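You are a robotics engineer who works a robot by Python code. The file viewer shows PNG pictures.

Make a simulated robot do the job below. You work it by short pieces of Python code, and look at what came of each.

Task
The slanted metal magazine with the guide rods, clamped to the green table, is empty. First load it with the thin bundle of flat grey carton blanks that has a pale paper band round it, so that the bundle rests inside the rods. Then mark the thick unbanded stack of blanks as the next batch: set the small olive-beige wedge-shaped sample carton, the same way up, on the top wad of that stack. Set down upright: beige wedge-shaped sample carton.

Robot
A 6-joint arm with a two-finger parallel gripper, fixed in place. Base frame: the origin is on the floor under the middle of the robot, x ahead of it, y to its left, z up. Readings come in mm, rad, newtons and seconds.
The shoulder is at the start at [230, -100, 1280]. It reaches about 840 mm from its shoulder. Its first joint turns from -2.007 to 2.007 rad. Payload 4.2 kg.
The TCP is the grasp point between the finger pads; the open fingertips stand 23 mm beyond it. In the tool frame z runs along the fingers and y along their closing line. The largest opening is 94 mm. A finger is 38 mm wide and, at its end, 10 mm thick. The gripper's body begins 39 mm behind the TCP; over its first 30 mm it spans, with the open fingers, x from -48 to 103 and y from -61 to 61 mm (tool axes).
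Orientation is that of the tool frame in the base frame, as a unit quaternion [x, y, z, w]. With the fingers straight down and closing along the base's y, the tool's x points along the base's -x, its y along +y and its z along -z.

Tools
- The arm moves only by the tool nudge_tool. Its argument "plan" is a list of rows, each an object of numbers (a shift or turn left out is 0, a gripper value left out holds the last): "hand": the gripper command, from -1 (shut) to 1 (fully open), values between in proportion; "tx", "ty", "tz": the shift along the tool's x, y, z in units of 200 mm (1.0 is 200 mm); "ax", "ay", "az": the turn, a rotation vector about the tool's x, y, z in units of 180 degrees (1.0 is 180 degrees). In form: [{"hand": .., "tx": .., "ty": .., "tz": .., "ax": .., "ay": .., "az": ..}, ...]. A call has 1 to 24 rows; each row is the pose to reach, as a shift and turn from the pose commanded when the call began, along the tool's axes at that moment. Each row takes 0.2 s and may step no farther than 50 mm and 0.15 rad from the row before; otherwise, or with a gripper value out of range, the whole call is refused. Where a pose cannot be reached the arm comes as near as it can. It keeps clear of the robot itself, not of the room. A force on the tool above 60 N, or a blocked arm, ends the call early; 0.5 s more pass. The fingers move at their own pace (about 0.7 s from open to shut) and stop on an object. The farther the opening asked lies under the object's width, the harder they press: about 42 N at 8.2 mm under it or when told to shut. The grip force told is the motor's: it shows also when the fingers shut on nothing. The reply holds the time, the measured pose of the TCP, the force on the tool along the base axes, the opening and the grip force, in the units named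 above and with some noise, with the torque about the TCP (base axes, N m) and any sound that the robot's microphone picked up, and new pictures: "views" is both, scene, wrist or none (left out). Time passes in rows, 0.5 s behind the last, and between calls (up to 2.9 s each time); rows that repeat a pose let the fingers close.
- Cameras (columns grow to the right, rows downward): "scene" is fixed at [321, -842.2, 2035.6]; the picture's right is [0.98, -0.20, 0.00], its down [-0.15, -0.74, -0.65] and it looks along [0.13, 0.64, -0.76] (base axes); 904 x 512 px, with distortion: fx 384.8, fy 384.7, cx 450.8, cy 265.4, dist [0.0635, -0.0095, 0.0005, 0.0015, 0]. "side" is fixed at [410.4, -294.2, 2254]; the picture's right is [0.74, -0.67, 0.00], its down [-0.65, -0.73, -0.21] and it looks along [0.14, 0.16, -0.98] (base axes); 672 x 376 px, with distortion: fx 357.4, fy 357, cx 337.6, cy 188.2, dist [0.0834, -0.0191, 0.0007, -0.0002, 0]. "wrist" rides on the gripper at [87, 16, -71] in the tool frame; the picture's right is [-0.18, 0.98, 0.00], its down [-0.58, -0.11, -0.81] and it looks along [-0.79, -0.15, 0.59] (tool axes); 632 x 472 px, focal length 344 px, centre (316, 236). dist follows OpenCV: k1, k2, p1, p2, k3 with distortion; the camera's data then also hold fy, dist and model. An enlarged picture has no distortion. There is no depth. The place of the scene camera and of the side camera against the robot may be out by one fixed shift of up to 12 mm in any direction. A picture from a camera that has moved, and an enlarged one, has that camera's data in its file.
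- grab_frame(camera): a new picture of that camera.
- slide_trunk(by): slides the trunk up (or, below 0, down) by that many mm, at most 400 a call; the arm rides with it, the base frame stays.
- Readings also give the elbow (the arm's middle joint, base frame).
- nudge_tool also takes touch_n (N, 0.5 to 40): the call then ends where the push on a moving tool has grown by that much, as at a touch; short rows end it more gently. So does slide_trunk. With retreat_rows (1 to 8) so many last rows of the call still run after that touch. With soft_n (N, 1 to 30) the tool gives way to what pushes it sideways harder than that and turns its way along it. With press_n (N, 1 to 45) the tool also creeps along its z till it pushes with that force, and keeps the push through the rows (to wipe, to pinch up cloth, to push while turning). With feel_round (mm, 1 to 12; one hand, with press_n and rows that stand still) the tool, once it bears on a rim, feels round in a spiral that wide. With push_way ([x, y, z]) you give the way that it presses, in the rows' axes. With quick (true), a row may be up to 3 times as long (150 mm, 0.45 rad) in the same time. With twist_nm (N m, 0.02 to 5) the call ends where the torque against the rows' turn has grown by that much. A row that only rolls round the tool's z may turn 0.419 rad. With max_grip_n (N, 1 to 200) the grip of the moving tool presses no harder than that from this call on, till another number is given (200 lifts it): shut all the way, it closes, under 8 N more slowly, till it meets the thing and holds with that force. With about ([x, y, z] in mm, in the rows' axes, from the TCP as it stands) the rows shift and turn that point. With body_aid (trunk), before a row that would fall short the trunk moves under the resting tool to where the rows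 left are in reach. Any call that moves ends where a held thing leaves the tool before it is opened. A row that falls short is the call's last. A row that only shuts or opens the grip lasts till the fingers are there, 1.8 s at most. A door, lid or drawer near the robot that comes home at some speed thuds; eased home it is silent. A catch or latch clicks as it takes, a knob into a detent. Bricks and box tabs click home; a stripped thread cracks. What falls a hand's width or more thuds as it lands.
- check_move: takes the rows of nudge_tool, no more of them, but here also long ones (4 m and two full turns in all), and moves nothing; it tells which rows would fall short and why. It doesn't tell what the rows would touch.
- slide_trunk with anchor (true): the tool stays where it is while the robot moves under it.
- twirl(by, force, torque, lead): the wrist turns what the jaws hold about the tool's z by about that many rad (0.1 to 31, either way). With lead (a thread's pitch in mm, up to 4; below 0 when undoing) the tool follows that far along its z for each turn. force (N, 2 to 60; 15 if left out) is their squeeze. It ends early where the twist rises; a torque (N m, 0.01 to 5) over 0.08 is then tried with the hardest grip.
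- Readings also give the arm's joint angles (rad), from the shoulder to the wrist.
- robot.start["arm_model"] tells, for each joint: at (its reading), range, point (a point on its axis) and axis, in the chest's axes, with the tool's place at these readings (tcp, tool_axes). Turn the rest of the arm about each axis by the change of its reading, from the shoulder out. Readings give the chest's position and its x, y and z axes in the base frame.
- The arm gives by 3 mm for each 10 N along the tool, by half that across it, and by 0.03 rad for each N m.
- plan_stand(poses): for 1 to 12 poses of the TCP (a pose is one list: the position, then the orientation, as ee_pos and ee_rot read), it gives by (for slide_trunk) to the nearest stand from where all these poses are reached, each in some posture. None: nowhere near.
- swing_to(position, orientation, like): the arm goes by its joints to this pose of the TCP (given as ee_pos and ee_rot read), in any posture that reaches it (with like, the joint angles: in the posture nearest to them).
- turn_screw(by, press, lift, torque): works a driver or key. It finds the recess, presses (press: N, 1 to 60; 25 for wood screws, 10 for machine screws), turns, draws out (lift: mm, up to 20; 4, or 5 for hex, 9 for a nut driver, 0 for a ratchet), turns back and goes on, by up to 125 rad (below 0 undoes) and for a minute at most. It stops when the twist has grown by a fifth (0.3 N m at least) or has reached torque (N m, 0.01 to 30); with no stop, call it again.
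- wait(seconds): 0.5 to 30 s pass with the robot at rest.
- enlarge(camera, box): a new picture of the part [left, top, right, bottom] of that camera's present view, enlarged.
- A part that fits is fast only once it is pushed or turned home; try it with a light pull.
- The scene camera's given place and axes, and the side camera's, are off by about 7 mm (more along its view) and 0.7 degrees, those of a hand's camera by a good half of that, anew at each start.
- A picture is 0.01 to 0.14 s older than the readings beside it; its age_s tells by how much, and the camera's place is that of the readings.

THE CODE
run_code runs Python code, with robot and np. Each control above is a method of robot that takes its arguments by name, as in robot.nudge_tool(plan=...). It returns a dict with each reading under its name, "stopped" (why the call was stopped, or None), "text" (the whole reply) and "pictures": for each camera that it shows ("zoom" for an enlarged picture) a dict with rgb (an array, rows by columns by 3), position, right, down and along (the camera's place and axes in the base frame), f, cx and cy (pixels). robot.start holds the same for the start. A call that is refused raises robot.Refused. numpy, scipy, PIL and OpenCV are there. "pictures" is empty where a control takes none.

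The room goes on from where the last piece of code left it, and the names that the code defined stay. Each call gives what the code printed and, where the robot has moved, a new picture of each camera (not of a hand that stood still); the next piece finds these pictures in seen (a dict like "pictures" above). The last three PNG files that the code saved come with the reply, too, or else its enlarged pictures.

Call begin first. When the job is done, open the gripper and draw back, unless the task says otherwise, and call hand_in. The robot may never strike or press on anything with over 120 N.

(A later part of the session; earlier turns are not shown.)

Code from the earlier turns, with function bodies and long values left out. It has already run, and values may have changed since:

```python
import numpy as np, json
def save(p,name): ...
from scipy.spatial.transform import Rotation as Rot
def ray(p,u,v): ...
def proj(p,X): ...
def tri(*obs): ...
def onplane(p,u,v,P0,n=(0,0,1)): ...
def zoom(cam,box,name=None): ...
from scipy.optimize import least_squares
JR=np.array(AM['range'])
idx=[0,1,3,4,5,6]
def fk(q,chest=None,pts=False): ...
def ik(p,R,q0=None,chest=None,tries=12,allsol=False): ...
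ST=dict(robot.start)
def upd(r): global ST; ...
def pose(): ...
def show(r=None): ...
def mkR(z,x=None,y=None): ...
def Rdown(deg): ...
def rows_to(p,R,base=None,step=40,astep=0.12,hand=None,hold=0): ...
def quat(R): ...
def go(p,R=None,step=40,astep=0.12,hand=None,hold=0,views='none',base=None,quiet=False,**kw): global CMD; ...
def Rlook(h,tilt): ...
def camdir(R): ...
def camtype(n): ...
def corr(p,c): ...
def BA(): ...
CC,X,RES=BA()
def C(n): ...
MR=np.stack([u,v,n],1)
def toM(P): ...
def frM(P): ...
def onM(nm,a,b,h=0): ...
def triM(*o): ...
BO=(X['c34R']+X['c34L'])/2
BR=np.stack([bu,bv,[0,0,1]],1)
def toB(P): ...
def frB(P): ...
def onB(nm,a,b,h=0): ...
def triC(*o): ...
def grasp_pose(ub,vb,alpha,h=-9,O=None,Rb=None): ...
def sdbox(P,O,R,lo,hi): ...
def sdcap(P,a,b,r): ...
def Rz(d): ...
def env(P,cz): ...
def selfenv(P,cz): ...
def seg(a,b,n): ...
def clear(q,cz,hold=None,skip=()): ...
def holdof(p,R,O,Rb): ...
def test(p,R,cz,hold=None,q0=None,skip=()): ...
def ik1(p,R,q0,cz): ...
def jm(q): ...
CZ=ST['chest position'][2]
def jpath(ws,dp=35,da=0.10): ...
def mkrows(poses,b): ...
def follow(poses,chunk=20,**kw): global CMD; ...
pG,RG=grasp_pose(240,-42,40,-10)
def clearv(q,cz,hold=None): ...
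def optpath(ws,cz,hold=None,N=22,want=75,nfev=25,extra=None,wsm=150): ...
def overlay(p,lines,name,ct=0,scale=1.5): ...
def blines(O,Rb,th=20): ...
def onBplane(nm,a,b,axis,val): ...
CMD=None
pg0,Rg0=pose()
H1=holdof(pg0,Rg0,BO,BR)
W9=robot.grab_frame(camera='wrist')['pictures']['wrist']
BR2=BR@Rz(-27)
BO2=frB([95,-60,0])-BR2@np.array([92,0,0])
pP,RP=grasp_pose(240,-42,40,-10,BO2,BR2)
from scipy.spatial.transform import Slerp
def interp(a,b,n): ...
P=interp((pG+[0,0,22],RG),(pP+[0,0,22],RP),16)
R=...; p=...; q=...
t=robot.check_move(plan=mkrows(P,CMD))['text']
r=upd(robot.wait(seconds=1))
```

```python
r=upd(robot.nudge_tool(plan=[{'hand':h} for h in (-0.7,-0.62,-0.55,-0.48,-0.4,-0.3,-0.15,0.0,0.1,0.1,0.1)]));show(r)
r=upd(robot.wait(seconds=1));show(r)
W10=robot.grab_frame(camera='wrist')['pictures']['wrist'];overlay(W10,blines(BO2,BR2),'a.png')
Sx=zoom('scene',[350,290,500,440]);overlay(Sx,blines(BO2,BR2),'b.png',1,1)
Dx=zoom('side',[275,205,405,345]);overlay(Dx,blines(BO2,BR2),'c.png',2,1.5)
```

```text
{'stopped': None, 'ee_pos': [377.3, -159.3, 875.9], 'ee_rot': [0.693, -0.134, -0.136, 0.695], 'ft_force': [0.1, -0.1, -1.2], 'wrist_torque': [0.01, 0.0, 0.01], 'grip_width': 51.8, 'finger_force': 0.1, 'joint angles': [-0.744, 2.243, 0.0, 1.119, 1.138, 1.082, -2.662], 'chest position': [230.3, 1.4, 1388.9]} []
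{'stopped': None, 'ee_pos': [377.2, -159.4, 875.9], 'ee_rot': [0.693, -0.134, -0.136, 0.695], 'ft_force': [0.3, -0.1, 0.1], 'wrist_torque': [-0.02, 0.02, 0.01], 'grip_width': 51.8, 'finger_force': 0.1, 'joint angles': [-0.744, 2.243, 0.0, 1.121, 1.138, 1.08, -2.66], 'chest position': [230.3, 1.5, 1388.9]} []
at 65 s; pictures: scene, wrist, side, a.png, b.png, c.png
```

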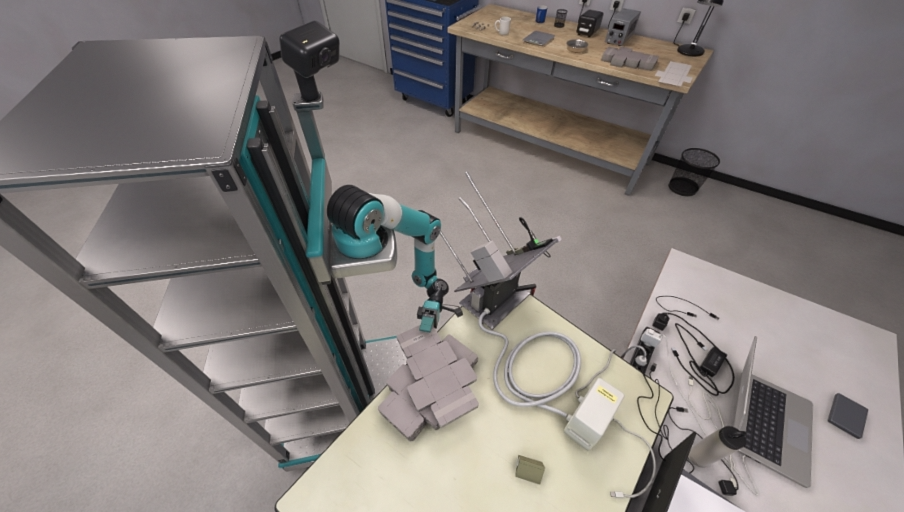

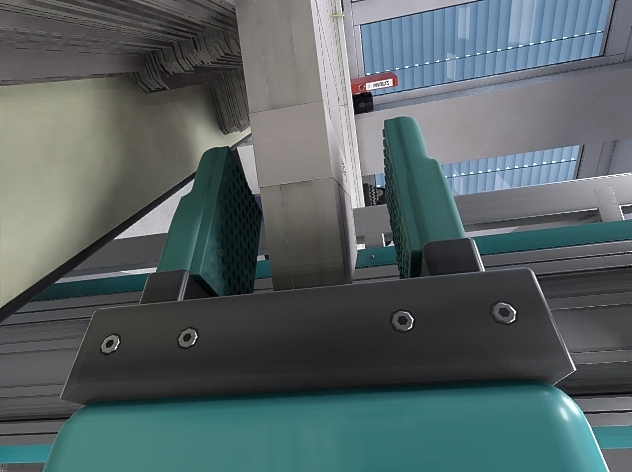

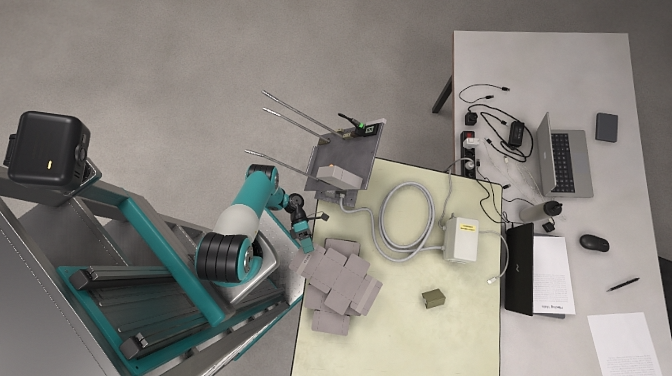

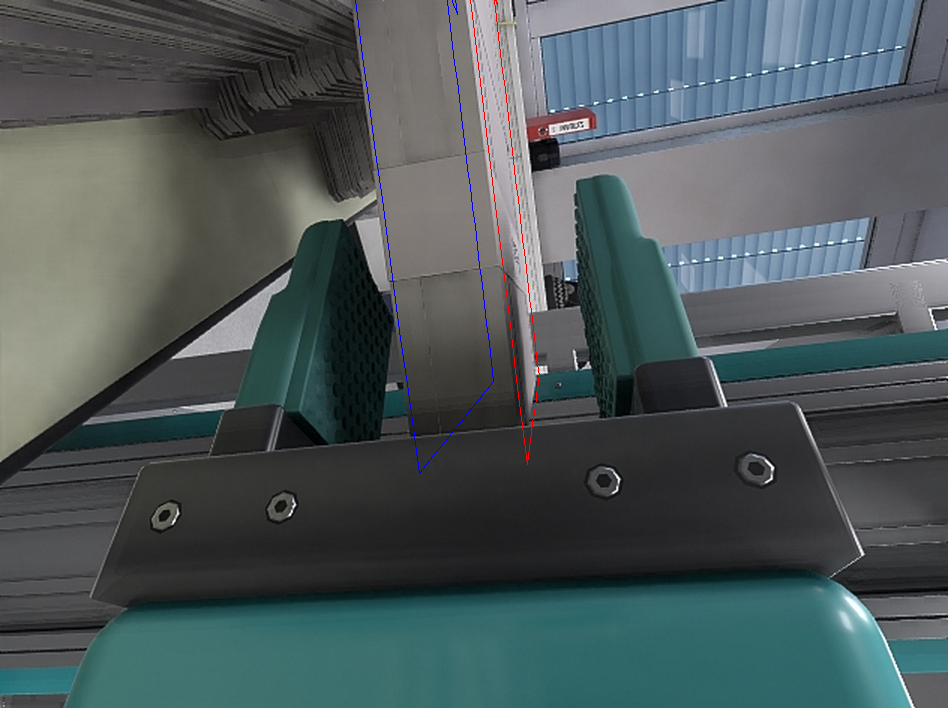

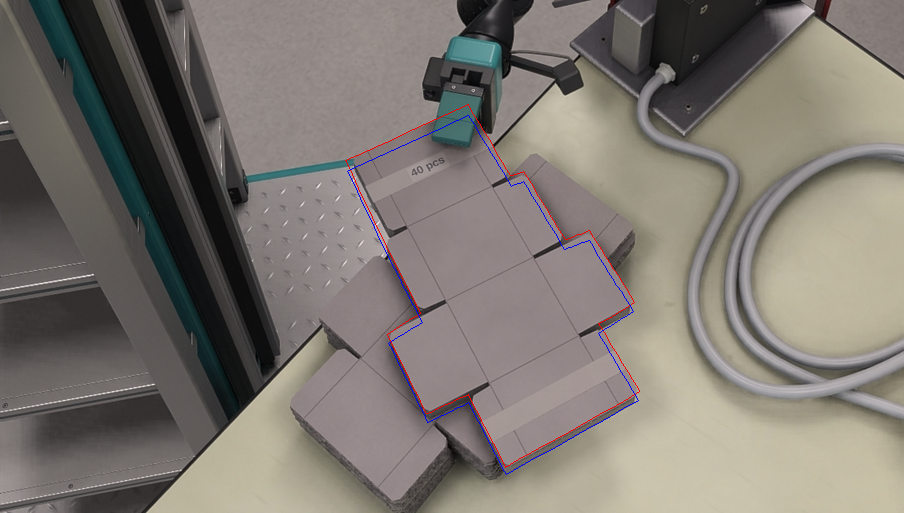

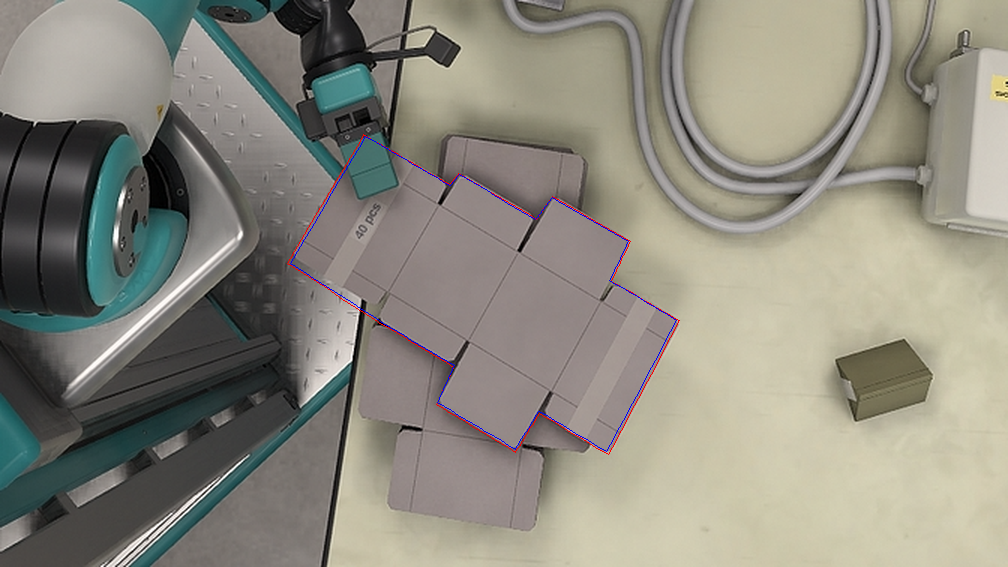

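```python
K=[(pP,RP)]+[grasp_pose(a,b,c,-10.5,BO2,BR2) for a,b,c in [(255,-35,25),(256,-15,8),(250,-1,0),(240,-1,0)]]
P=[]
for a,b,n_ in zip(K[:-1],K[1:],(6,6,4,2)): P+=interp(a,b,n_)
q=np.array(ST['joint angles'])
for p,R in P[1::3]: q=test(p,R,CZ,q0=q)
t=robot.check_move(plan=mkrows(P,CMD))['text'];print(t)
if 'every row is in reach' in t: follow(P+[P[-1]]*2,chunk=24,touch_n=5)
pG2,RG2=K[-1]
p,R=pose();print(BR2.T@(p-BO2),Rot.from_matrix(RG2.T@R).as_rotvec())
W11=robot.grab_frame(camera='wrist')['pictures']['wrist'];overlay(W11,blines(BO2,BR2),'a.png')
Sx=zoom('scene',[350,290,500,440],'b.png')
Dx=zoom('side',[275,215,395,335],'c.png')
```

```text
[ 373. -156.  876.] [-0.82  2.23  0.    1.19  1.06  1.05 -2.57] 0.0 [(10, 'arm-table'), (30, 'arm-stack'), (60, 'arm-plate'), (69, 'arm-A'), (73, 'arm-plat')]
[ 368. -150.  875.] [-0.95  2.22  0.    1.26  0.98  1.01 -2.47] 0.0 [(10, 'arm-table'), (42, 'arm-stack'), (67, 'arm-plate'), (74, 'arm-A'), (76, 'arm-plat')]
[ 359. -150.  875.] [-1.08  2.22  0.    1.34  0.89  0.96 -2.36] 0.0 [(10, 'arm-table'), (47, 'arm-stack'), (75, 'arm-plate'), (78, 'arm-A'), (84, 'arm-plat')]
[ 350. -153.  875.] [-1.25  2.23  0.    1.41  0.79  0.91 -2.25] 0.0 [(19, 'arm-table'), (51, 'arm-stack'), (90, 'arm-col'), (90, 'arm-plate'), (95, 'arm-A')]
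[ 341. -158.  875.] [-1.4   2.25  0.    1.46  0.69  0.88 -2.14] 0.0 [(20, 'arm-table'), (52, 'arm-stack'), (72, 'arm-brk'), (79, 'arm-col'), (103, 'arm-plat')]
[ 336. -168.  875.] [-1.49  2.26  0.    1.5   0.63  0.85 -2.07] 0.0 [(18, 'arm-table'), (47, 'arm-stack'), (60, 'arm-brk'), (67, 'arm-col'), (104, 'arm-plat')]
every row is in reach
{'stopped': None, 'ee_pos': [338.7, -173.1, 875.1], 'ee_rot': [0.697, 0.112, 0.109, 0.7], 'ft_force': [-0.2, -0.1, 1.0], 'wrist_torque': [0.01, 0.01, 0.01], 'grip_width': 51.8, 'finger_force': 0.1, 'joint angles': [-1.478, 2.272, 0.0, 1.494, 0.637, 0.841, -2.077], 'chest position': [230.2, 1.4, 1388.9]} []
[239.636  -1.609 -10.6  ] [-0.004 -0.001 -0.005]
at 69 s; pictures: scene, wrist, side, a.png, b.png, c.png
```

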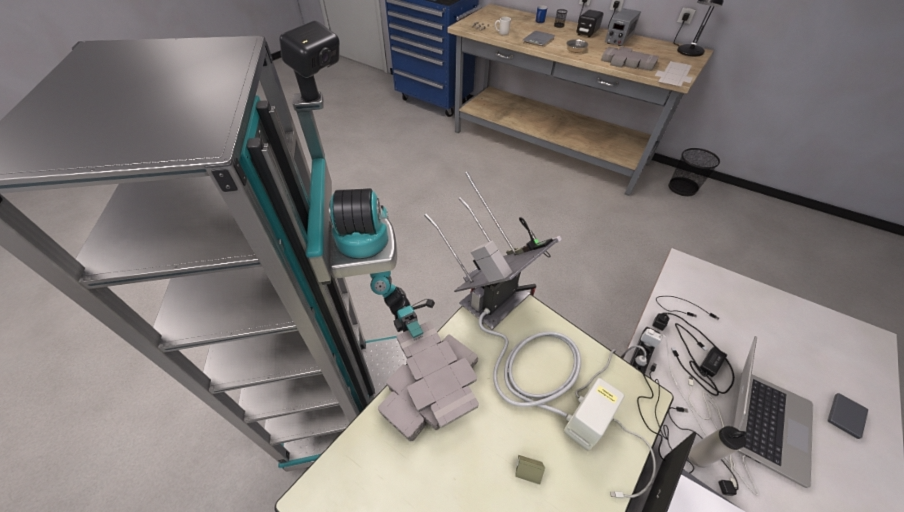

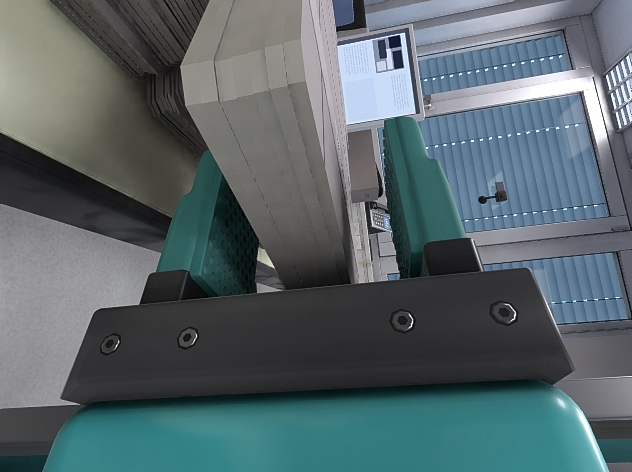

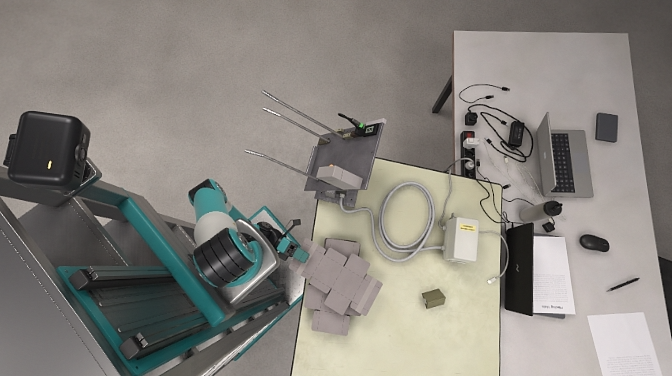

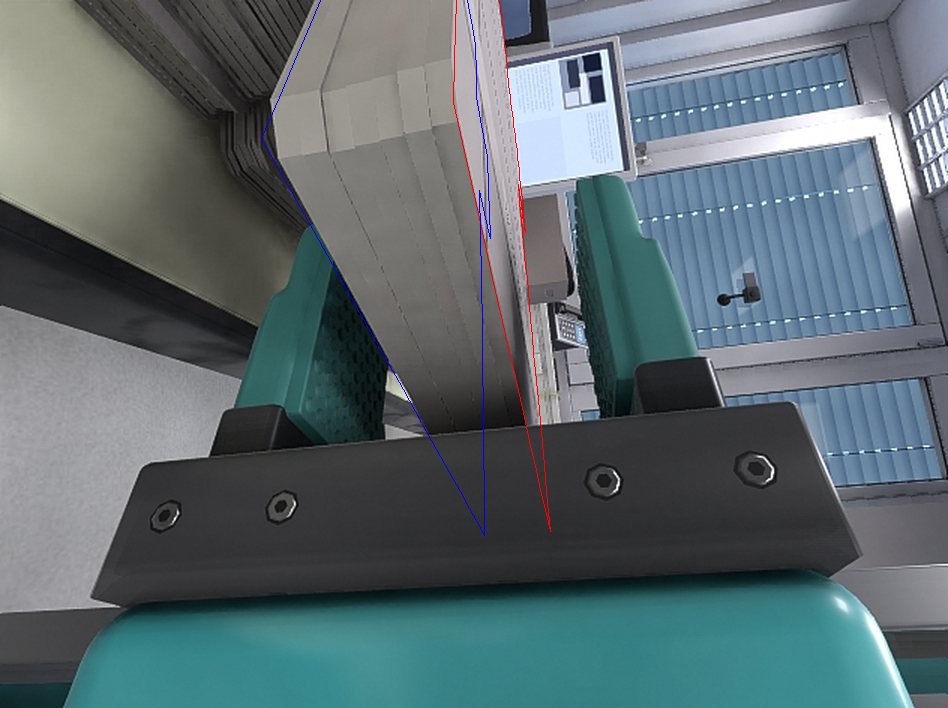

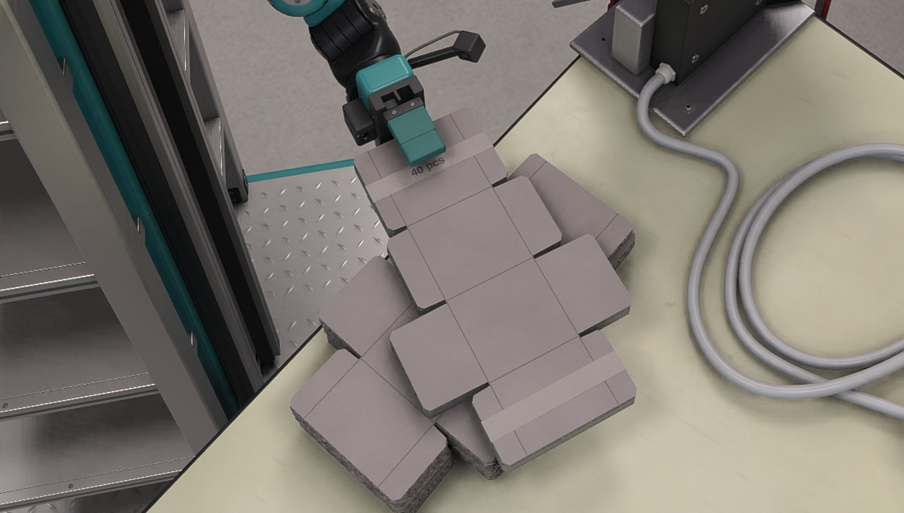

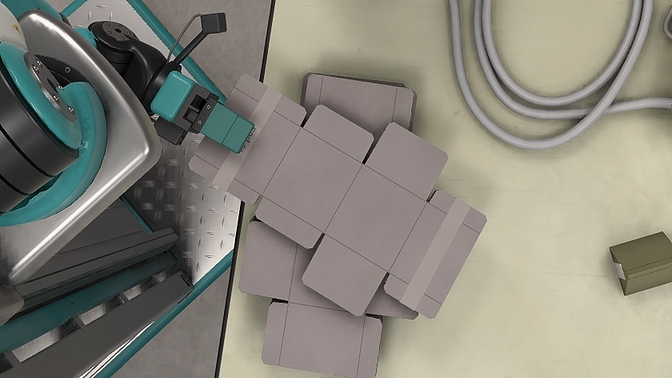

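```python
CRE={'c12R':(169,-45.3),'c12L':(169,45.3),'c23R':(85.3,-45.3),'c23L':(85.3,45.3),'c34R':(0,-45.3),'c34L':(0,45.3)}
def fit2d(model,pts):
    a=np.array(model,float);b=np.array(pts)[:,:2];ca,cb=a.mean(0),b.mean(0);H=(a-ca).T@(b-cb);th=np.arctan2(H[0,1]-H[1,0],H[0,0]+H[1,1])
    R2=Rz(np.degrees(th))[:2,:2];t=cb-R2@ca;return t,np.degrees(th),np.abs(a@R2.T+t-b).max()
for nm,px in [('Sx',[(492,186),(406,229),(533,257),(445,302),(578,335),(488,383)]),('Dx',[(296,131),(261,197),(362,165),(325,233),(428,202),(389,270)])]:
    print(fit2d(list(CRE.values()),[BR2.T@(onplane(C(nm),a,b,885.7)-BO2) for a,b in px]))
H2=holdof(pG2,RG2,BO2,BR2)
def ins(nn,du=0,dv=0,tilt=0):
    O=frM([7+du,-4+dv,nn+10]);p=O-MR@H2[1].T@H2[0];R=MR@H2[1].T
    return p,R@Rot.from_rotvec([np.radians(tilt),0,0]).as_matrix()
pE,RE=ins(420);qE=test(pE,RE,CZ,H2,q0=np.array([-.3,.5,0,1.8,-.8,.7,.3]))
qL=test(pG2+[0,0,45],RG2,CZ,H2,q0=np.array(ST['joint angles']))
ex=lambda q,p,R:[400*max(abs(R[2,0])-0.08,0)]
best=[]
for ws in ([qL,[-1.25,1.7,0,1.8,0.3,0.8,-1.7],[-1.15,1.0,0,1.7,0,1.0,-1.5],[-0.9,0.4,0,1.2,0,1.3,-0.9],[-0.55,0.35,0,1.6,-0.5,0.9,0.0],qE],
           [qL,[-1.0,1.7,0,1.9,0.5,0.5,-1.8],[-0.5,1.0,0,2.2,0.3,0.3,-1.6],[-0.3,0.2,0,1.7,0,1.0,-1.0],[-0.4,0.2,0,1.5,-0.5,1.0,0.0],qE]):
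    Qc=optpath(ws,CZ,H2,N=26,want=70,nfev=40,extra=ex)
    m=min(clear(q,CZ,H2)[0] for q in jpath(list(Qc[1:-1])));print(m);best.append((m,Qc))
Qc=max(best,key=lambda a:a[0])[1]
for q in Qc: p,R=fk(q);print(p.round(),R[:,2].round(2),R[2,0].round(2),q.round(2),clear(q,CZ,H2)[:3])
```

```text
(array([-0.714,  0.579]), np.float64(-0.09247685916863017), np.float64(1.188660902977034))
(array([-0.068, -1.671]), np.float64(1.3326265472604453), np.float64(3.5821860095812))
[ 550.  196. 1338.] [-0.36  0.55  0.    1.88 -0.87  0.66  0.36] 0.0 [(48, 'bun-C'), (99, 'bun-A'), (114, 'bun-B'), (124, 'arm-col'), (146, 'arm-C')]
[ 338. -173.  920.] [-1.46  2.15  0.    1.72  0.6   0.74 -2.01] 0.0 [(43, 'arm-stack'), (45, 'bun-stack'), (48, 'arm-brk'), (61, 'arm-table'), (76, 'arm-col')]
(-2, 'bun-A')
(-31, 'bun-stack')
[ 340. -171.  920.] [ 0.31 -0.95  0.  ] 0.0 [-1.46  2.15  0.    1.72  0.6   0.74 -2.01] [(43, 'arm-stack'), (45, 'bun-stack'), (48, 'arm-brk')]
[ 325. -131.  946.] [ 0.16 -0.99 -0.02] 0.03 [-1.38  2.    0.    1.79  0.54  0.83 -1.96] [(53, 'arm-brk'), (63, 'bun-stack'), (83, 'arm-col')]
[319. -83. 974.] [ 0.05 -1.   -0.06] 0.05 [-1.34  1.83  0.    1.85  0.47  0.91 -1.92] [(69, 'arm-brk'), (76, 'bun-stack'), (88, 'arm-col')]
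[ 316.  -35. 1006.] [-0.04 -0.99 -0.13] 0.07 [-1.32  1.66  0.    1.9   0.4   0.99 -1.87] [(83, 'arm-brk'), (85, 'arm-head'), (87, 'bun-stack')]
[ 315.   11. 1040.] [-0.11 -0.97 -0.2 ] 0.08 [-1.3   1.49  0.    1.94  0.33  1.05 -1.81] [(61, 'arm-A'), (72, 'bun-col'), (83, 'arm-head')]
[ 322.   54. 1075.] [-0.19 -0.93 -0.3 ] 0.08 [-1.25  1.33  0.    1.96  0.25  1.11 -1.75] [(58, 'arm-A'), (60, 'bun-col'), (89, 'arm-head')]
[ 338.   93. 1108.] [-0.28 -0.87 -0.41] 0.08 [-1.18  1.18  0.    1.95  0.18  1.16 -1.68] [(57, 'arm-A'), (59, 'bun-col'), (91, 'arm-head')]
[ 365.  135. 1139.] [-0.34 -0.76 -0.55] 0.08 [-1.1   1.04  0.    1.9   0.1   1.18 -1.6 ] [(64, 'arm-A'), (72, 'arm-head'), (75, 'bun-col')]
[ 405.  179. 1174.] [-0.36 -0.61 -0.71] 0.07 [-1.02  0.92  0.    1.83  0.03  1.18 -1.5 ] [(62, 'arm-head'), (64, 'arm-A'), (103, 'bun-A')]
[ 458.  230. 1222.] [-0.31 -0.39 -0.87] 0.05 [-0.95  0.8   0.    1.72 -0.05  1.14 -1.4 ] [(50, 'bun-A'), (59, 'arm-head'), (81, 'arm-C')]
[ 521.  289. 1297.] [-0.15 -0.1  -0.98] -0.02 [-0.89  0.69  0.    1.56 -0.11  1.06 -1.28] [(48, 'bun-A'), (58, 'arm-head'), (66, 'bun-C')]
[ 533.  297. 1330.] [-0.12 -0.02 -0.99] -0.05 [-0.86  0.64  0.    1.53 -0.17  1.07 -1.15] [(56, 'bun-C'), (60, 'arm-head'), (69, 'bun-B')]
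[ 536.  298. 1347.] [-0.13  0.01 -0.99] -0.07 [-0.85  0.61  0.    1.51 -0.22  1.08 -1.  ] [(62, 'bun-C'), (63, 'arm-head'), (70, 'bun-A')]
[ 538.  298. 1355.] [-0.13  0.03 -0.99] -0.07 [-0.83  0.6   0.    1.5  -0.26  1.09 -0.86] [(64, 'bun-C'), (65, 'arm-head'), (66, 'bun-A')]
[ 541.  299. 1360.] [-0.14  0.05 -0.99] -0.08 [-0.82  0.6   0.    1.49 -0.29  1.09 -0.72] [(64, 'bun-A'), (65, 'bun-C'), (68, 'arm-head')]
[ 546.  298. 1361.] [-0.14  0.07 -0.99] -0.08 [-0.8   0.6   0.    1.48 -0.32  1.08 -0.59] [(63, 'bun-A'), (66, 'bun-C'), (72, 'arm-head')]
[ 551.  296. 1361.] [-0.14  0.09 -0.99] -0.08 [-0.78  0.61  0.    1.48 -0.35  1.07 -0.45] [(62, 'bun-A'), (67, 'bun-C'), (71, 'bun-B')]
[ 555.  293. 1360.] [-0.15  0.11 -0.98] -0.08 [-0.76  0.61  0.    1.49 -0.38  1.05 -0.32] [(61, 'bun-A'), (67, 'bun-C'), (71, 'bun-B')]
[ 559.  288. 1359.] [-0.17  0.13 -0.98] -0.08 [-0.73  0.61  0.    1.5  -0.42  1.03 -0.2 ] [(60, 'bun-A'), (66, 'bun-C'), (72, 'bun-B')]
[ 561.  281. 1358.] [-0.18  0.16 -0.97] -0.08 [-0.7   0.6   0.    1.53 -0.47  1.   -0.09] [(60, 'bun-A'), (66, 'bun-C'), (76, 'bun-B')]
[ 562.  271. 1357.] [-0.2   0.2  -0.96] -0.08 [-0.66  0.59  0.    1.56 -0.53  0.97  0.02] [(60, 'bun-A'), (68, 'bun-C'), (81, 'bun-B')]
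[ 561.  260. 1356.] [-0.23  0.25 -0.94] -0.08 [-0.61  0.57  0.    1.61 -0.59  0.92  0.11] [(58, 'bun-A'), (68, 'bun-C'), (90, 'bun-B')]
[ 558.  247. 1354.] [-0.26  0.31 -0.91] -0.08 [-0.56  0.56  0.    1.67 -0.67  0.86  0.18] [(61, 'bun-A'), (69, 'bun-C'), (99, 'bun-B')]
[ 555.  233. 1350.] [-0.29  0.37 -0.88] -0.07 [-0.5   0.55  0.    1.73 -0.74  0.8   0.25] [(68, 'bun-C'), (70, 'bun-A'), (109, 'bun-B')]
[ 552.  217. 1344.] [-0.32  0.45 -0.84] -0.04 [-0.43  0.55  0.    1.8  -0.81  0.73  0.31] [(62, 'bun-C'), (84, 'bun-A'), (114, 'bun-B')]
[ 552.  198. 1338.] [-0.33  0.52 -0.79] 0.0 [-0.36  0.55  0.    1.88 -0.87  0.66  0.36] [(48, 'bun-C'), (99, 'bun-A'), (114, 'bun-B')]
at 69 s; pictures: none, as the robot has not moved
```

```python
from scipy.linalg import block_diag
def optpath2(ws,cz,hold=None,N=40,want=70,nfev=30,extra=None,wsm=150,wc=0.6):
    ws=np.array(ws,float)
    def feat(q):
        p,R=fk(q);return np.r_[p,p+R[:,2]*310,p+R[:,0]*100+R[:,2]*200]
    dense=np.array(jpath(list(ws),dp=15,da=0.05));Fd=np.array([feat(q) for q in dense]);s=np.r_[0,np.cumsum(np.linalg.norm(np.diff(Fd,axis=0),axis=1))]
    Q=np.stack([np.interp(np.linspace(0,s[-1],N),s,dense[:,j]) for j in range(7)],1)
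    lo=JR[idx,0]+0.12;hi=JR[idx,1]-0.12
    def pen(q):
        c,p,R=clearv(q,cz,hold);c=np.maximum(want-c,0)**2/25
        return c if extra is None else np.r_[c,extra(q,p,R)]
    def build(x):
        q=Q.copy();q[1:-1,idx]=x.reshape(-1,6);return q
    D=np.diff(np.eye(N),axis=0);D2=np.diff(D,axis=0);Dq=np.r_[D*wsm*.3,D2*wsm];Dc=np.r_[D*wc*.25,D2*wc*2]
    def f(x):
        q=build(x);return np.r_[np.concatenate([pen(a) for a in q[1:-1]]),(Dq@q[:,idx]).ravel(),(Dc@np.array([feat(a) for a in q])).ravel()]
    def jac(x):
        q=build(x);B=[];G=[]
        for a in q[1:-1]:
            f0=pen(a);g0=feat(a);B.append(np.stack([(pen(a+np.eye(7)[j]*2e-3)-f0)/2e-3 for j in idx],1));G.append(np.stack([(feat(a+np.eye(7)[j]*2e-3)-g0)/2e-3 for j in idx],1))
        return np.r_[block_diag(*B),np.kron(Dq[:,1:-1],np.eye(6)),np.kron(Dc[:,1:-1],np.eye(9))@block_diag(*G)]
    x0=np.clip(Q[1:-1,idx],lo+1e-3,hi-1e-3).ravel()
    return build(least_squares(f,x0,jac,bounds=(np.tile(lo,N-2),np.tile(hi,N-2)),max_nfev=nfev).x)
def Rhp(h,pitch):
    h,pt=np.radians([h,pitch]);z=np.array([np.cos(h)*np.cos(pt),np.sin(h)*np.cos(pt),-np.sin(pt)]);return mkR(z,x=[-np.sin(h),np.cos(h),0])
ws=[qL];q=qL
for P_,h,pt in [((315,-30,1010),-90,8),((345,90,1130),-100,28),((400,130,1280),-105,58),((440,140,1440),-115,85),((470,170,1480),-170,88),((500,200,1460),-238,80),((530,210,1400),-238,62)]:
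    q=test(np.array(P_,float),Rhp(h,pt),CZ,H2,q0=q);ws.append(q)
ws.append(qE)
Qc=optpath2(ws,CZ,H2,extra=ex,want=80)
print(min(clear(q,CZ,H2)[0] for q in jpath(list(Qc[2:-2]),dp=10,da=0.03)))
for q in Qc: p,R=fk(q);print(p.round(),R[:,2].round(2),R[2,0].round(2),q.round(2),clear(q,CZ,H2)[:3])
```

```text
[ 315.  -30. 1010.] [-1.35  1.64  0.    1.91  0.4   0.98 -1.94] 0.0 [(75, 'arm-brk'), (76, 'arm-head'), (89, 'arm-col'), (92, 'bun-stack'), (94, 'arm-A')]
[ 345.   90. 1130.] [-1.24  1.09  0.    2.02  0.3   1.09 -1.92] 0.0 [(56, 'arm-head'), (63, 'arm-A'), (83, 'arm-plat'), (93, 'bun-col'), (97, 'arm-col')]
[ 400.  130. 1280.] [-1.07  0.48  0.    2.16  0.25  1.04 -1.99] 0.0 [(15, 'arm-head'), (79, 'bun-D'), (93, 'arm-col'), (94, 'arm-plat'), (95, 'bun-plat')]
[ 440.  140. 1440.] [-0.87  0.03  0.    2.06  0.05  1.14 -1.88] 0.0 [(75, 'arm-col'), (80, 'arm-head'), (104, 'bun-A'), (131, 'bun-D'), (150, 'bun-plat')]
[ 470.  170. 1480.] [-0.82  0.08  0.    1.86 -0.06  1.23 -0.87] 0.0 [(79, 'arm-col'), (93, 'arm-head'), (105, 'bun-A'), (148, 'bun-C'), (156, 'bun-plat')]
[ 500.  200. 1460.] [-0.69  0.19  0.    1.8  -0.39  1.1   0.48] 0.0 [(47, 'bun-C'), (88, 'bun-A'), (89, 'arm-col'), (97, 'arm-head'), (120, 'bun-B')]
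[ 530.  210. 1400.] [-0.48  0.38  0.    1.83 -0.75  0.82  0.51] 0.0 [(69, 'bun-C'), (98, 'bun-A'), (108, 'arm-col'), (116, 'bun-B'), (120, 'arm-head')]
(73, 'arm-A')
[ 340. -171.  920.] [ 0.31 -0.95  0.  ] 0.0 [-1.46  2.15  0.    1.72  0.6   0.74 -2.01] [(43, 'arm-stack'), (45, 'bun-stack'), (48, 'arm-brk')]
[ 344. -149.  946.] [ 0.22 -0.97 -0.02] -0.02 [-1.35  2.03  0.    1.8   0.63  0.75 -2.06] [(63, 'arm-brk'), (64, 'bun-stack'), (66, 'arm-stack')]
[ 348. -128.  969.] [ 0.15 -0.99 -0.05] -0.03 [-1.28  1.92  0.    1.88  0.63  0.75 -2.09] [(77, 'bun-stack'), (84, 'arm-brk'), (91, 'arm-stack')]
[ 350. -110.  990.] [ 0.09 -0.99 -0.09] -0.03 [-1.23  1.81  0.    1.94  0.61  0.76 -2.1 ] [(86, 'bun-stack'), (98, 'arm-col'), (103, 'arm-brk')]
[ 352.  -93. 1010.] [ 0.04 -0.99 -0.13] -0.03 [-1.2   1.71  0.    2.    0.58  0.77 -2.09] [(91, 'arm-D'), (92, 'bun-stack'), (100, 'arm-A')]
[ 352.  -76. 1028.] [-0.01 -0.98 -0.17] -0.03 [-1.18  1.62  0.    2.05  0.54  0.78 -2.07] [(80, 'arm-D'), (90, 'arm-A'), (97, 'bun-stack')]
[ 352.  -60. 1044.] [-0.05 -0.97 -0.22] -0.02 [-1.17  1.53  0.    2.09  0.5   0.79 -2.04] [(77, 'arm-D'), (81, 'arm-A'), (100, 'bun-stack')]
[ 352.  -45. 1059.] [-0.08 -0.96 -0.27] -0.0 [-1.15  1.45  0.    2.12  0.47  0.8  -2.01] [(75, 'arm-A'), (78, 'arm-D'), (100, 'arm-plat')]
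[ 353.  -29. 1072.] [-0.12 -0.94 -0.31] 0.02 [-1.14  1.37  0.    2.14  0.43  0.82 -1.98] [(73, 'arm-A'), (83, 'arm-D'), (87, 'arm-plat')]
[ 354.  -13. 1083.] [-0.16 -0.92 -0.36] 0.04 [-1.12  1.3   0.    2.15  0.4   0.84 -1.94] [(73, 'arm-A'), (79, 'arm-plat'), (90, 'arm-D')]
[ 356.    2. 1093.] [-0.19 -0.9  -0.39] 0.05 [-1.11  1.24  0.    2.14  0.37  0.88 -1.9 ] [(75, 'arm-plat'), (76, 'arm-A'), (94, 'bun-stack')]
[ 360.   18. 1102.] [-0.23 -0.87 -0.43] 0.07 [-1.09  1.19  0.    2.13  0.33  0.91 -1.86] [(73, 'arm-plat'), (81, 'arm-A'), (90, 'bun-col')]
[ 363.   33. 1110.] [-0.27 -0.84 -0.46] 0.08 [-1.07  1.14  0.    2.12  0.3   0.94 -1.82] [(75, 'arm-plat'), (86, 'bun-col'), (88, 'arm-A')]
[ 367.   47. 1119.] [-0.3  -0.81 -0.5 ] 0.08 [-1.04  1.09  0.    2.1   0.26  0.97 -1.78] [(75, 'arm-plat'), (83, 'bun-col'), (91, 'arm-A')]
[ 372.   61. 1128.] [-0.34 -0.78 -0.53] 0.08 [-1.02  1.05  0.    2.09  0.22  1.   -1.73] [(75, 'arm-plat'), (82, 'bun-col'), (91, 'arm-A')]
[ 376.   74. 1138.] [-0.37 -0.74 -0.57] 0.08 [-1.    1.01  0.    2.08  0.17  1.02 -1.68] [(74, 'arm-plat'), (81, 'bun-col'), (87, 'arm-head')]
[ 380.   86. 1148.] [-0.4 -0.7 -0.6] 0.08 [-0.97  0.97  0.    2.06  0.12  1.04 -1.62] [(75, 'arm-plat'), (82, 'bun-col'), (84, 'arm-head')]
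[ 385.   98. 1158.] [-0.42 -0.65 -0.63] 0.08 [-0.95  0.93  0.    2.05  0.07  1.05 -1.56] [(78, 'arm-plat'), (81, 'arm-head'), (84, 'bun-col')]
[ 390.  109. 1169.] [-0.44 -0.61 -0.66] 0.08 [-0.93  0.89  0.    2.04  0.02  1.06 -1.49] [(79, 'arm-head'), (83, 'arm-plat'), (84, 'bun-col')]
[ 394.  119. 1179.] [-0.46 -0.56 -0.69] 0.08 [-0.9   0.85  0.    2.03 -0.04  1.07 -1.41] [(78, 'arm-head'), (86, 'bun-col'), (90, 'arm-plat')]
[ 399.  129. 1190.] [-0.48 -0.51 -0.72] 0.08 [-0.88  0.82  0.    2.02 -0.09  1.07 -1.33] [(78, 'arm-head'), (89, 'bun-col'), (98, 'arm-plat')]
[ 404.  138. 1201.] [-0.49 -0.46 -0.74] 0.08 [-0.86  0.78  0.    2.02 -0.14  1.07 -1.25] [(78, 'arm-head'), (93, 'bun-col'), (104, 'arm-A')]
[ 409.  147. 1212.] [-0.5  -0.41 -0.76] 0.08 [-0.84  0.75  0.    2.01 -0.2   1.07 -1.16] [(79, 'arm-head'), (99, 'bun-col'), (109, 'arm-A')]
[ 414.  155. 1223.] [-0.51 -0.36 -0.79] 0.07 [-0.81  0.72  0.    2.   -0.25  1.07 -1.08] [(81, 'arm-head'), (105, 'bun-col'), (113, 'bun-plat')]
[ 420.  163. 1233.] [-0.51 -0.3  -0.8 ] 0.06 [-0.79  0.69  0.    1.99 -0.31  1.06 -0.99] [(83, 'arm-head'), (113, 'bun-col'), (113, 'bun-plat')]
[ 426.  170. 1244.] [-0.51 -0.25 -0.82] 0.05 [-0.76  0.67  0.    1.98 -0.36  1.05 -0.91] [(86, 'arm-head'), (114, 'bun-plat'), (115, 'bun-A')]
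[ 432.  176. 1255.] [-0.52 -0.19 -0.83] 0.03 [-0.74  0.65  0.    1.97 -0.42  1.04 -0.82] [(89, 'arm-head'), (109, 'bun-A'), (117, 'arm-col')]
[ 438.  182. 1265.] [-0.51 -0.14 -0.85] 0.02 [-0.72  0.63  0.    1.96 -0.47  1.03 -0.73] [(93, 'arm-head'), (103, 'bun-A'), (117, 'arm-col')]
[ 444.  188. 1275.] [-0.51 -0.08 -0.86] 0.0 [-0.69  0.61  0.    1.95 -0.52  1.01 -0.65] [(96, 'arm-head'), (98, 'bun-A'), (117, 'arm-col')]
[ 451.  193. 1284.] [-0.51 -0.03 -0.86] -0.01 [-0.67  0.59  0.    1.93 -0.57  0.99 -0.56] [(92, 'bun-A'), (100, 'arm-head'), (117, 'arm-col')]
[ 459.  197. 1294.] [-0.5   0.03 -0.86] -0.03 [-0.64  0.58  0.    1.92 -0.61  0.97 -0.47] [(88, 'bun-A'), (105, 'arm-head'), (117, 'arm-col')]
[ 467.  201. 1302.] [-0.49  0.09 -0.87] -0.04 [-0.61  0.57  0.    1.91 -0.65  0.95 -0.39] [(82, 'bun-A'), (109, 'arm-head'), (118, 'arm-col')]
[ 475.  204. 1310.] [-0.48  0.14 -0.86] -0.06 [-0.59  0.56  0.    1.9  -0.69  0.92 -0.3 ] [(78, 'bun-A'), (114, 'arm-head'), (118, 'arm-col')]
[ 484.  207. 1317.] [-0.47  0.2  -0.86] -0.07 [-0.56  0.55  0.    1.89 -0.73  0.89 -0.21] [(79, 'bun-A'), (118, 'arm-col'), (119, 'arm-head')]
[ 494.  208. 1324.] [-0.45  0.25 -0.85] -0.08 [-0.53  0.54  0.    1.88 -0.76  0.86 -0.13] [(75, 'bun-A'), (119, 'arm-col'), (124, 'arm-head')]
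[ 505.  208. 1329.] [-0.44  0.31 -0.84] -0.08 [-0.5   0.54  0.    1.88 -0.79  0.83 -0.04] [(74, 'bun-A'), (118, 'bun-C'), (120, 'arm-col')]
[ 516.  208. 1333.] [-0.42  0.36 -0.83] -0.08 [-0.47  0.54  0.    1.87 -0.81  0.79  0.05] [(77, 'bun-A'), (103, 'bun-C'), (121, 'arm-col')]
[ 527.  206. 1337.] [-0.39  0.42 -0.82] -0.07 [-0.43  0.54  0.    1.87 -0.84  0.75  0.14] [(80, 'bun-A'), (88, 'bun-C'), (122, 'arm-col')]
[ 539.  203. 1338.] [-0.36  0.47 -0.8 ] -0.04 [-0.4   0.55  0.    1.87 -0.85  0.71  0.25] [(68, 'bun-C'), (87, 'bun-A'), (123, 'arm-col')]
[ 552.  198. 1338.] [-0.33  0.52 -0.79] 0.0 [-0.36  0.55  0.    1.88 -0.87  0.66  0.36] [(48, 'bun-C'), (99, 'bun-A'), (114, 'bun-B')]
at 69 s; pictures: none, as the robot has not moved
```

```python
r=upd(robot.nudge_tool(plan=[{'hand':-0.45}]*2));show(r)
r=upd(robot.nudge_tool(plan=[{'hand':-1}]*3));show(r)
pg0,Rg0=pose();print(BR2.T@(pg0-BO2),Rot.from_matrix(RG2.T@Rg0).as_rotvec())
for dz in (8,20,45):
    r=go(pG2+[0,0,dz],RG2,step=4,hold=3)
W12=robot.grab_frame(camera='wrist')['pictures']['wrist']
p,R=pose();print(Rot.from_matrix(RG2.T@R).as_rotvec());overlay(W12,blines(p+R@H2[0],R@H2[1]),'a.png')
Sx=zoom('scene',[350,280,500,430]);overlay(Sx,blines(p+R@H2[0],R@H2[1]),'b.png',1,1)
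```

```text
{'stopped': None, 'ee_pos': [338.7, -173.1, 875.1], 'ee_rot': [0.697, 0.112, 0.109, 0.7], 'ft_force': [0.0, -0.2, 0.1], 'wrist_torque': [0.01, -0.01, 0.0], 'grip_width': 25.6, 'finger_force': 0.1, 'joint angles': [-1.478, 2.272, 0.0, 1.494, 0.637, 0.841, -2.079], 'chest position': [230.2, 1.5, 1388.9]} []
{'stopped': None, 'ee_pos': [338.7, -173.1, 875.4], 'ee_rot': [0.698, 0.111, 0.111, 0.698], 'ft_force': [-0.3, 0.9, 2.8], 'wrist_torque': [0.07, -0.08, 0.01], 'grip_width': 19.8, 'finger_force': 41.8, 'joint angles': [-1.477, 2.271, 0.0, 1.496, 0.637, 0.84, -2.075], 'chest position': [230.2, 1.5, 1388.9]} []
[239.636  -1.609 -10.3  ] [0. 0. 0.]
{'stopped': None, 'ee_pos': [339.1, -171.3, 880.4], 'ee_rot': [0.705, 0.114, 0.107, 0.692], 'ft_force': [-0.1, 0.3, -6.8], 'wrist_torque': [0.57, 0.32, -0.03], 'grip_width': 19.8, 'finger_force': 41.8, 'joint angles': [-1.466, 2.244, 0.0, 1.541, 0.625, 0.803, -2.065], 'chest position': [230.4, 1.4, 1388.9]} []
{'stopped': None, 'ee_pos': [338.8, -171.3, 894.2], 'ee_rot': [0.698, 0.111, 0.109, 0.699], 'ft_force': [-0.5, 0.4, -8.0], 'wrist_torque': [0.99, 0.31, 0.03], 'grip_width': 19.8, 'finger_force': 41.8, 'joint angles': [-1.466, 2.218, 0.0, 1.588, 0.623, 0.806, -2.049], 'chest position': [230.4, 1.4, 1388.9]} []
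{'stopped': None, 'ee_pos': [338.0, -171.1, 919.5], 'ee_rot': [0.698, 0.111, 0.109, 0.699], 'ft_force': [0.6, -0.4, -7.8], 'wrist_torque': [1.04, 0.32, 0.0], 'grip_width': 19.8, 'finger_force': 42.0, 'joint angles': [-1.459, 2.155, 0.0, 1.712, 0.599, 0.752, -2.007], 'chest position': [230.4, 1.3, 1388.9]} []
[-0.001 -0.003 -0.003]
at 76 s; pictures: scene, wrist, side, a.png, b.png
```

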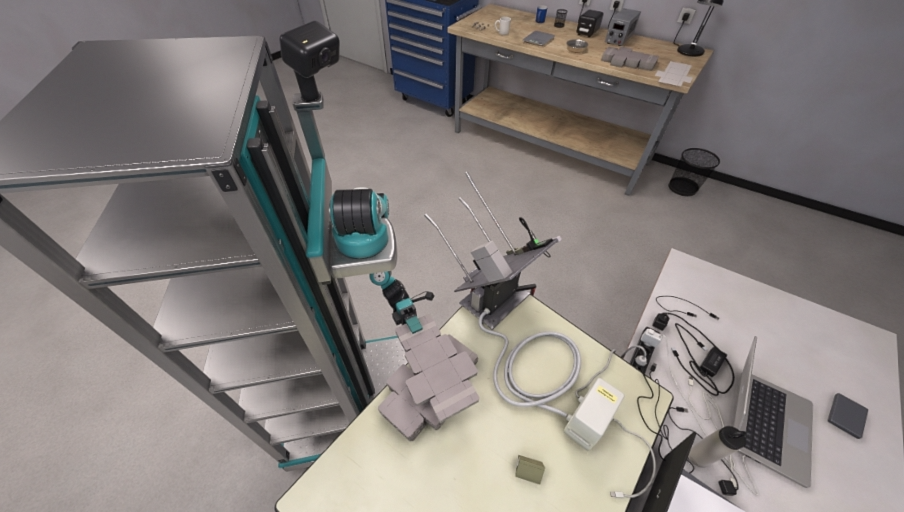

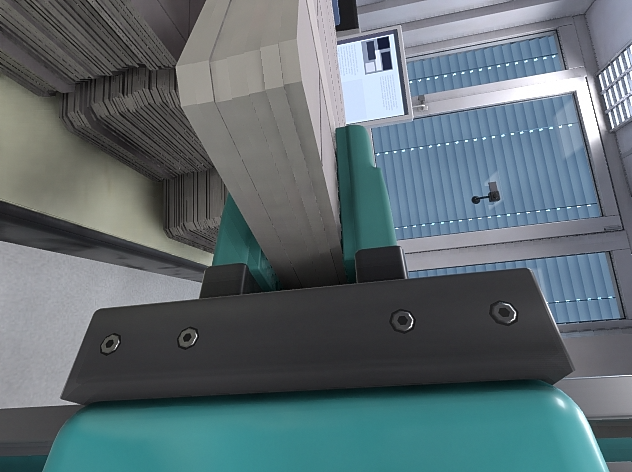

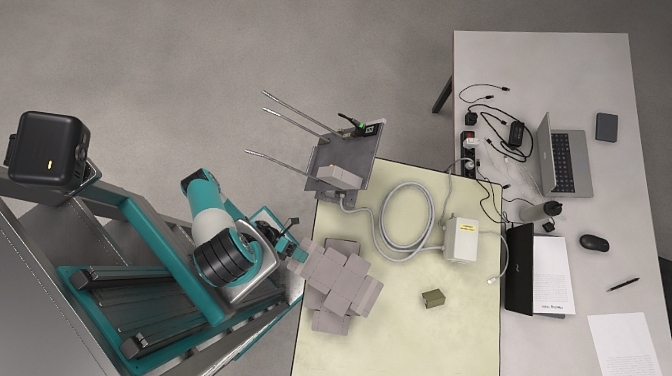

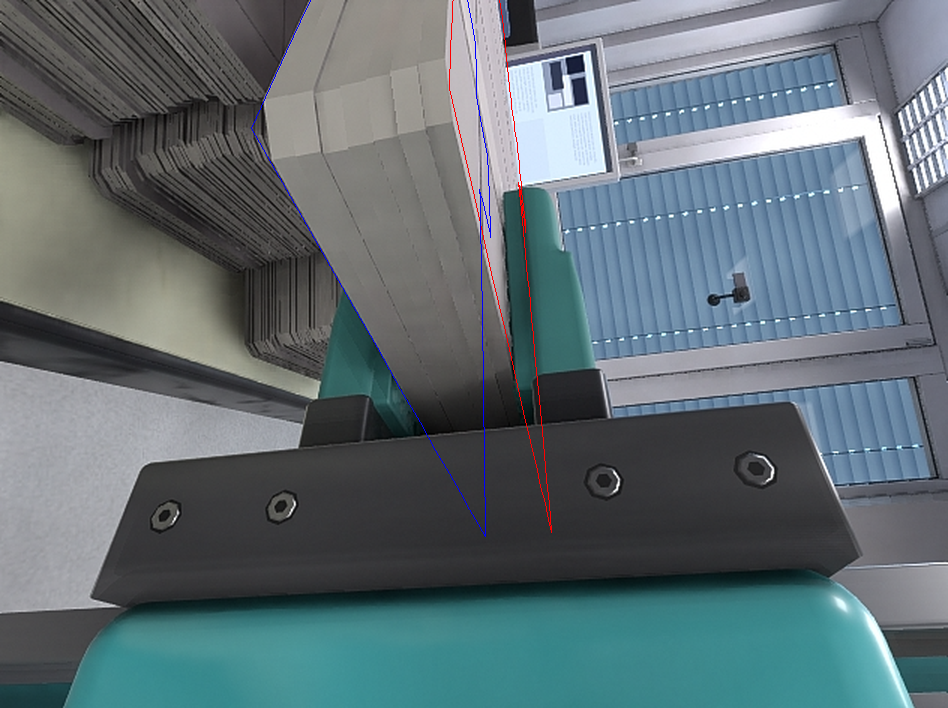

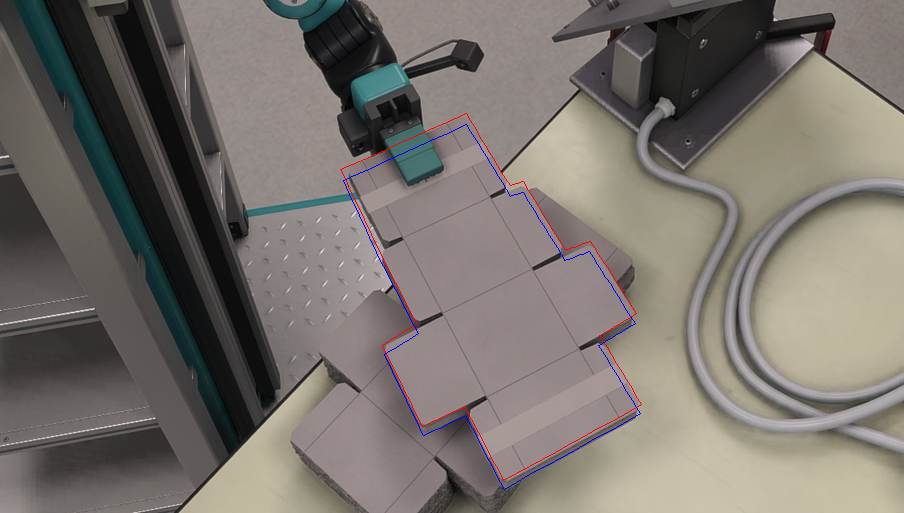

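```python
H2=holdof(pg0,Rg0,BO2,BR2)
qs=jpath(list(Qc[:21]),dp=16,da=0.04);P=[fk(q) for q in qs[1:]];print(len(P))
for i in range(0,len(P),20):
    part=P[i:i+20]
    t=robot.check_move(plan=mkrows(part,CMD))['text']
    if 'every row is in reach' not in t: print(t);break
    if not follow(part): break
print(Qc[20])
```

```text
42
{'stopped': None, 'ee_pos': [356.2, -11.4, 1081.2], 'ee_rot': [0.818, -0.085, -0.037, 0.567], 'ft_force': [-0.6, -0.3, -7.2], 'wrist_torque': [1.05, -0.16, 0.03], 'grip_width': 19.8, 'finger_force': 42.1, 'joint angles': [-1.121, 1.307, 0.0, 2.131, 0.407, 0.857, -1.948], 'chest position': [230.3, 1.5, 1388.9]} []
{'stopped': None, 'ee_pos': [397.4, 121.6, 1177.7], 'ee_rot': [0.844, -0.357, -0.111, 0.384], 'ft_force': [0.3, -0.5, -7.6], 'wrist_torque': [0.6, -0.48, -0.02], 'grip_width': 19.8, 'finger_force': 42.0, 'joint angles': [-0.909, 0.866, 0.0, 2.009, -0.03, 1.086, -1.414], 'chest position': [230.4, 1.6, 1388.8]} []
{'stopped': None, 'ee_pos': [401.2, 131.8, 1187.9], 'ee_rot': [0.84, -0.388, -0.119, 0.36], 'ft_force': [-0.1, 0.6, -7.3], 'wrist_torque': [0.54, -0.54, 0.0], 'grip_width': 19.8, 'finger_force': 42.2, 'joint angles': [-0.881, 0.831, 0.0, 2.002, -0.093, 1.086, -1.33], 'chest position': [230.3, 1.7, 1388.9]} []
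[-0.881  0.817  0.     2.025 -0.09   1.072 -1.332]
at 86 s; pictures: scene, wrist, side
```

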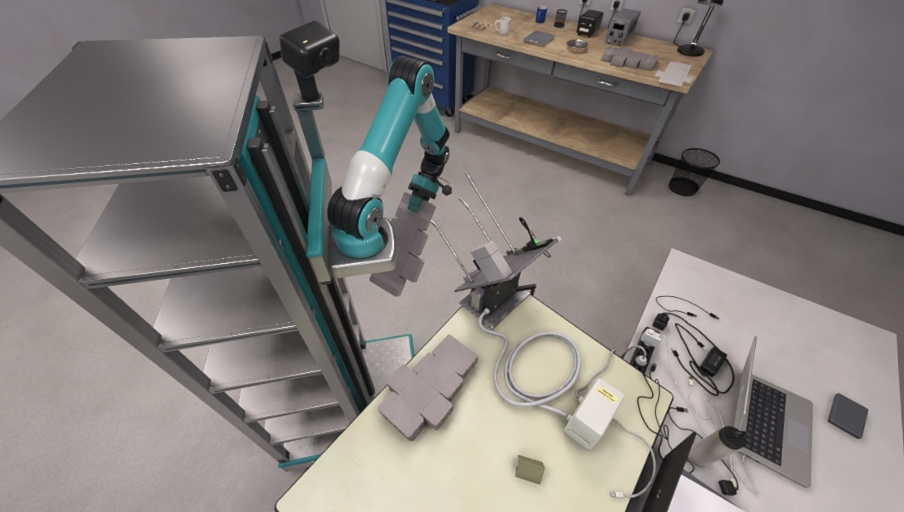

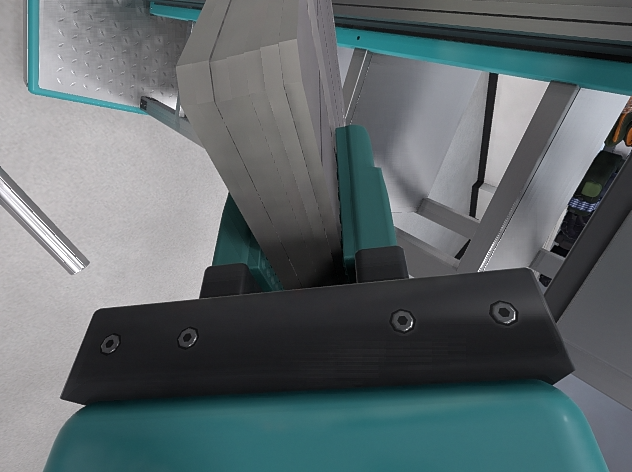

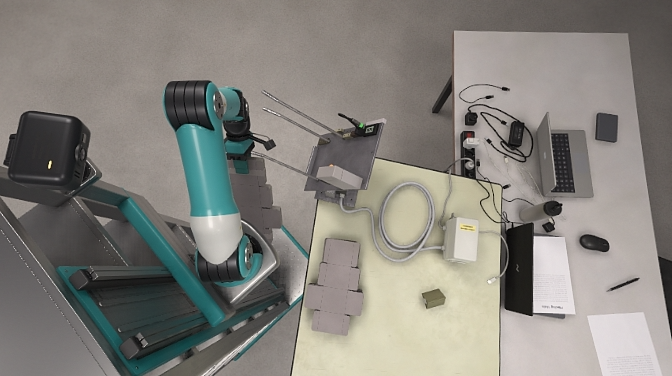

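```python
W13=seen['wrist'];print('At pred',proj(C('W13'),X['At']))
qs=jpath(list(Qc[20:]),dp=16,da=0.06);P=[fk(q) for q in qs[1:]];print(len(P));P+=[P[-1]]
for i in range(0,len(P),20):
    part=P[i:i+20]
    t=robot.check_move(plan=mkrows(part,CMD))['text']
    if 'every row is in reach' not in t: print(t);break
    if not follow(part): break
p,R=pose();O_,R_=p+R@H2[0],R@H2[1];print(toM(O_),np.degrees(Rot.from_matrix(MR.T@R_).as_rotvec()))
def mlines():
    return [([X['A0'],X['Ab'],X['At']],'yellow'),([X['B0'],X['Bb'],X['Bt']],'yellow'),([X['C0'],X['Cb'],X['Ct']],'yellow')]
Sx=zoom('scene',[390,110,570,320]);overlay(Sx,blines(O_,R_)+mlines(),'a.png',1,1.3)
Dx=zoom('side',[210,50,390,210]);overlay(Dx,blines(O_,R_)+mlines(),'b.png',2,1.5)
```

```text
At pred [[ 74.585 266.046]]
41
{'stopped': None, 'ee_pos': [462.7, 200.3, 1292.5], 'ee_rot': [-0.681, 0.684, 0.193, -0.177], 'ft_force': [0.3, 0.0, -6.7], 'wrist_torque': [-0.04, -0.55, 0.0], 'grip_width': 19.8, 'finger_force': 41.9, 'joint angles': [-0.642, 0.593, 0.0, 1.894, -0.621, 0.99, -0.454], 'chest position': [230.3, 1.6, 1388.9]} []
{'stopped': None, 'ee_pos': [550.5, 200.5, 1336.7], 'ee_rot': [-0.289, 0.901, 0.309, -0.094], 'ft_force': [-0.2, 0.5, -7.2], 'wrist_torque': [-0.55, -0.35, -0.01], 'grip_width': 19.8, 'finger_force': 42.3, 'joint angles': [-0.372, 0.565, 0.0, 1.852, -0.871, 0.681, 0.337], 'chest position': [230.5, 1.6, 1388.9]} []
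{'stopped': None, 'ee_pos': [555.0, 199.1, 1336.0], 'ee_rot': [-0.261, 0.908, 0.314, -0.093], 'ft_force': [-0.3, -0.4, -7.6], 'wrist_torque': [-0.57, -0.37, -0.03], 'grip_width': 19.8, 'finger_force': 42.0, 'joint angles': [-0.361, 0.564, 0.0, 1.859, -0.873, 0.658, 0.377], 'chest position': [230.5, 1.5, 1388.8]} []
[  5.639   1.795 428.489] [-0.296  0.01   0.111]
at 96 s; pictures: scene, wrist, side, a.png, b.png
```

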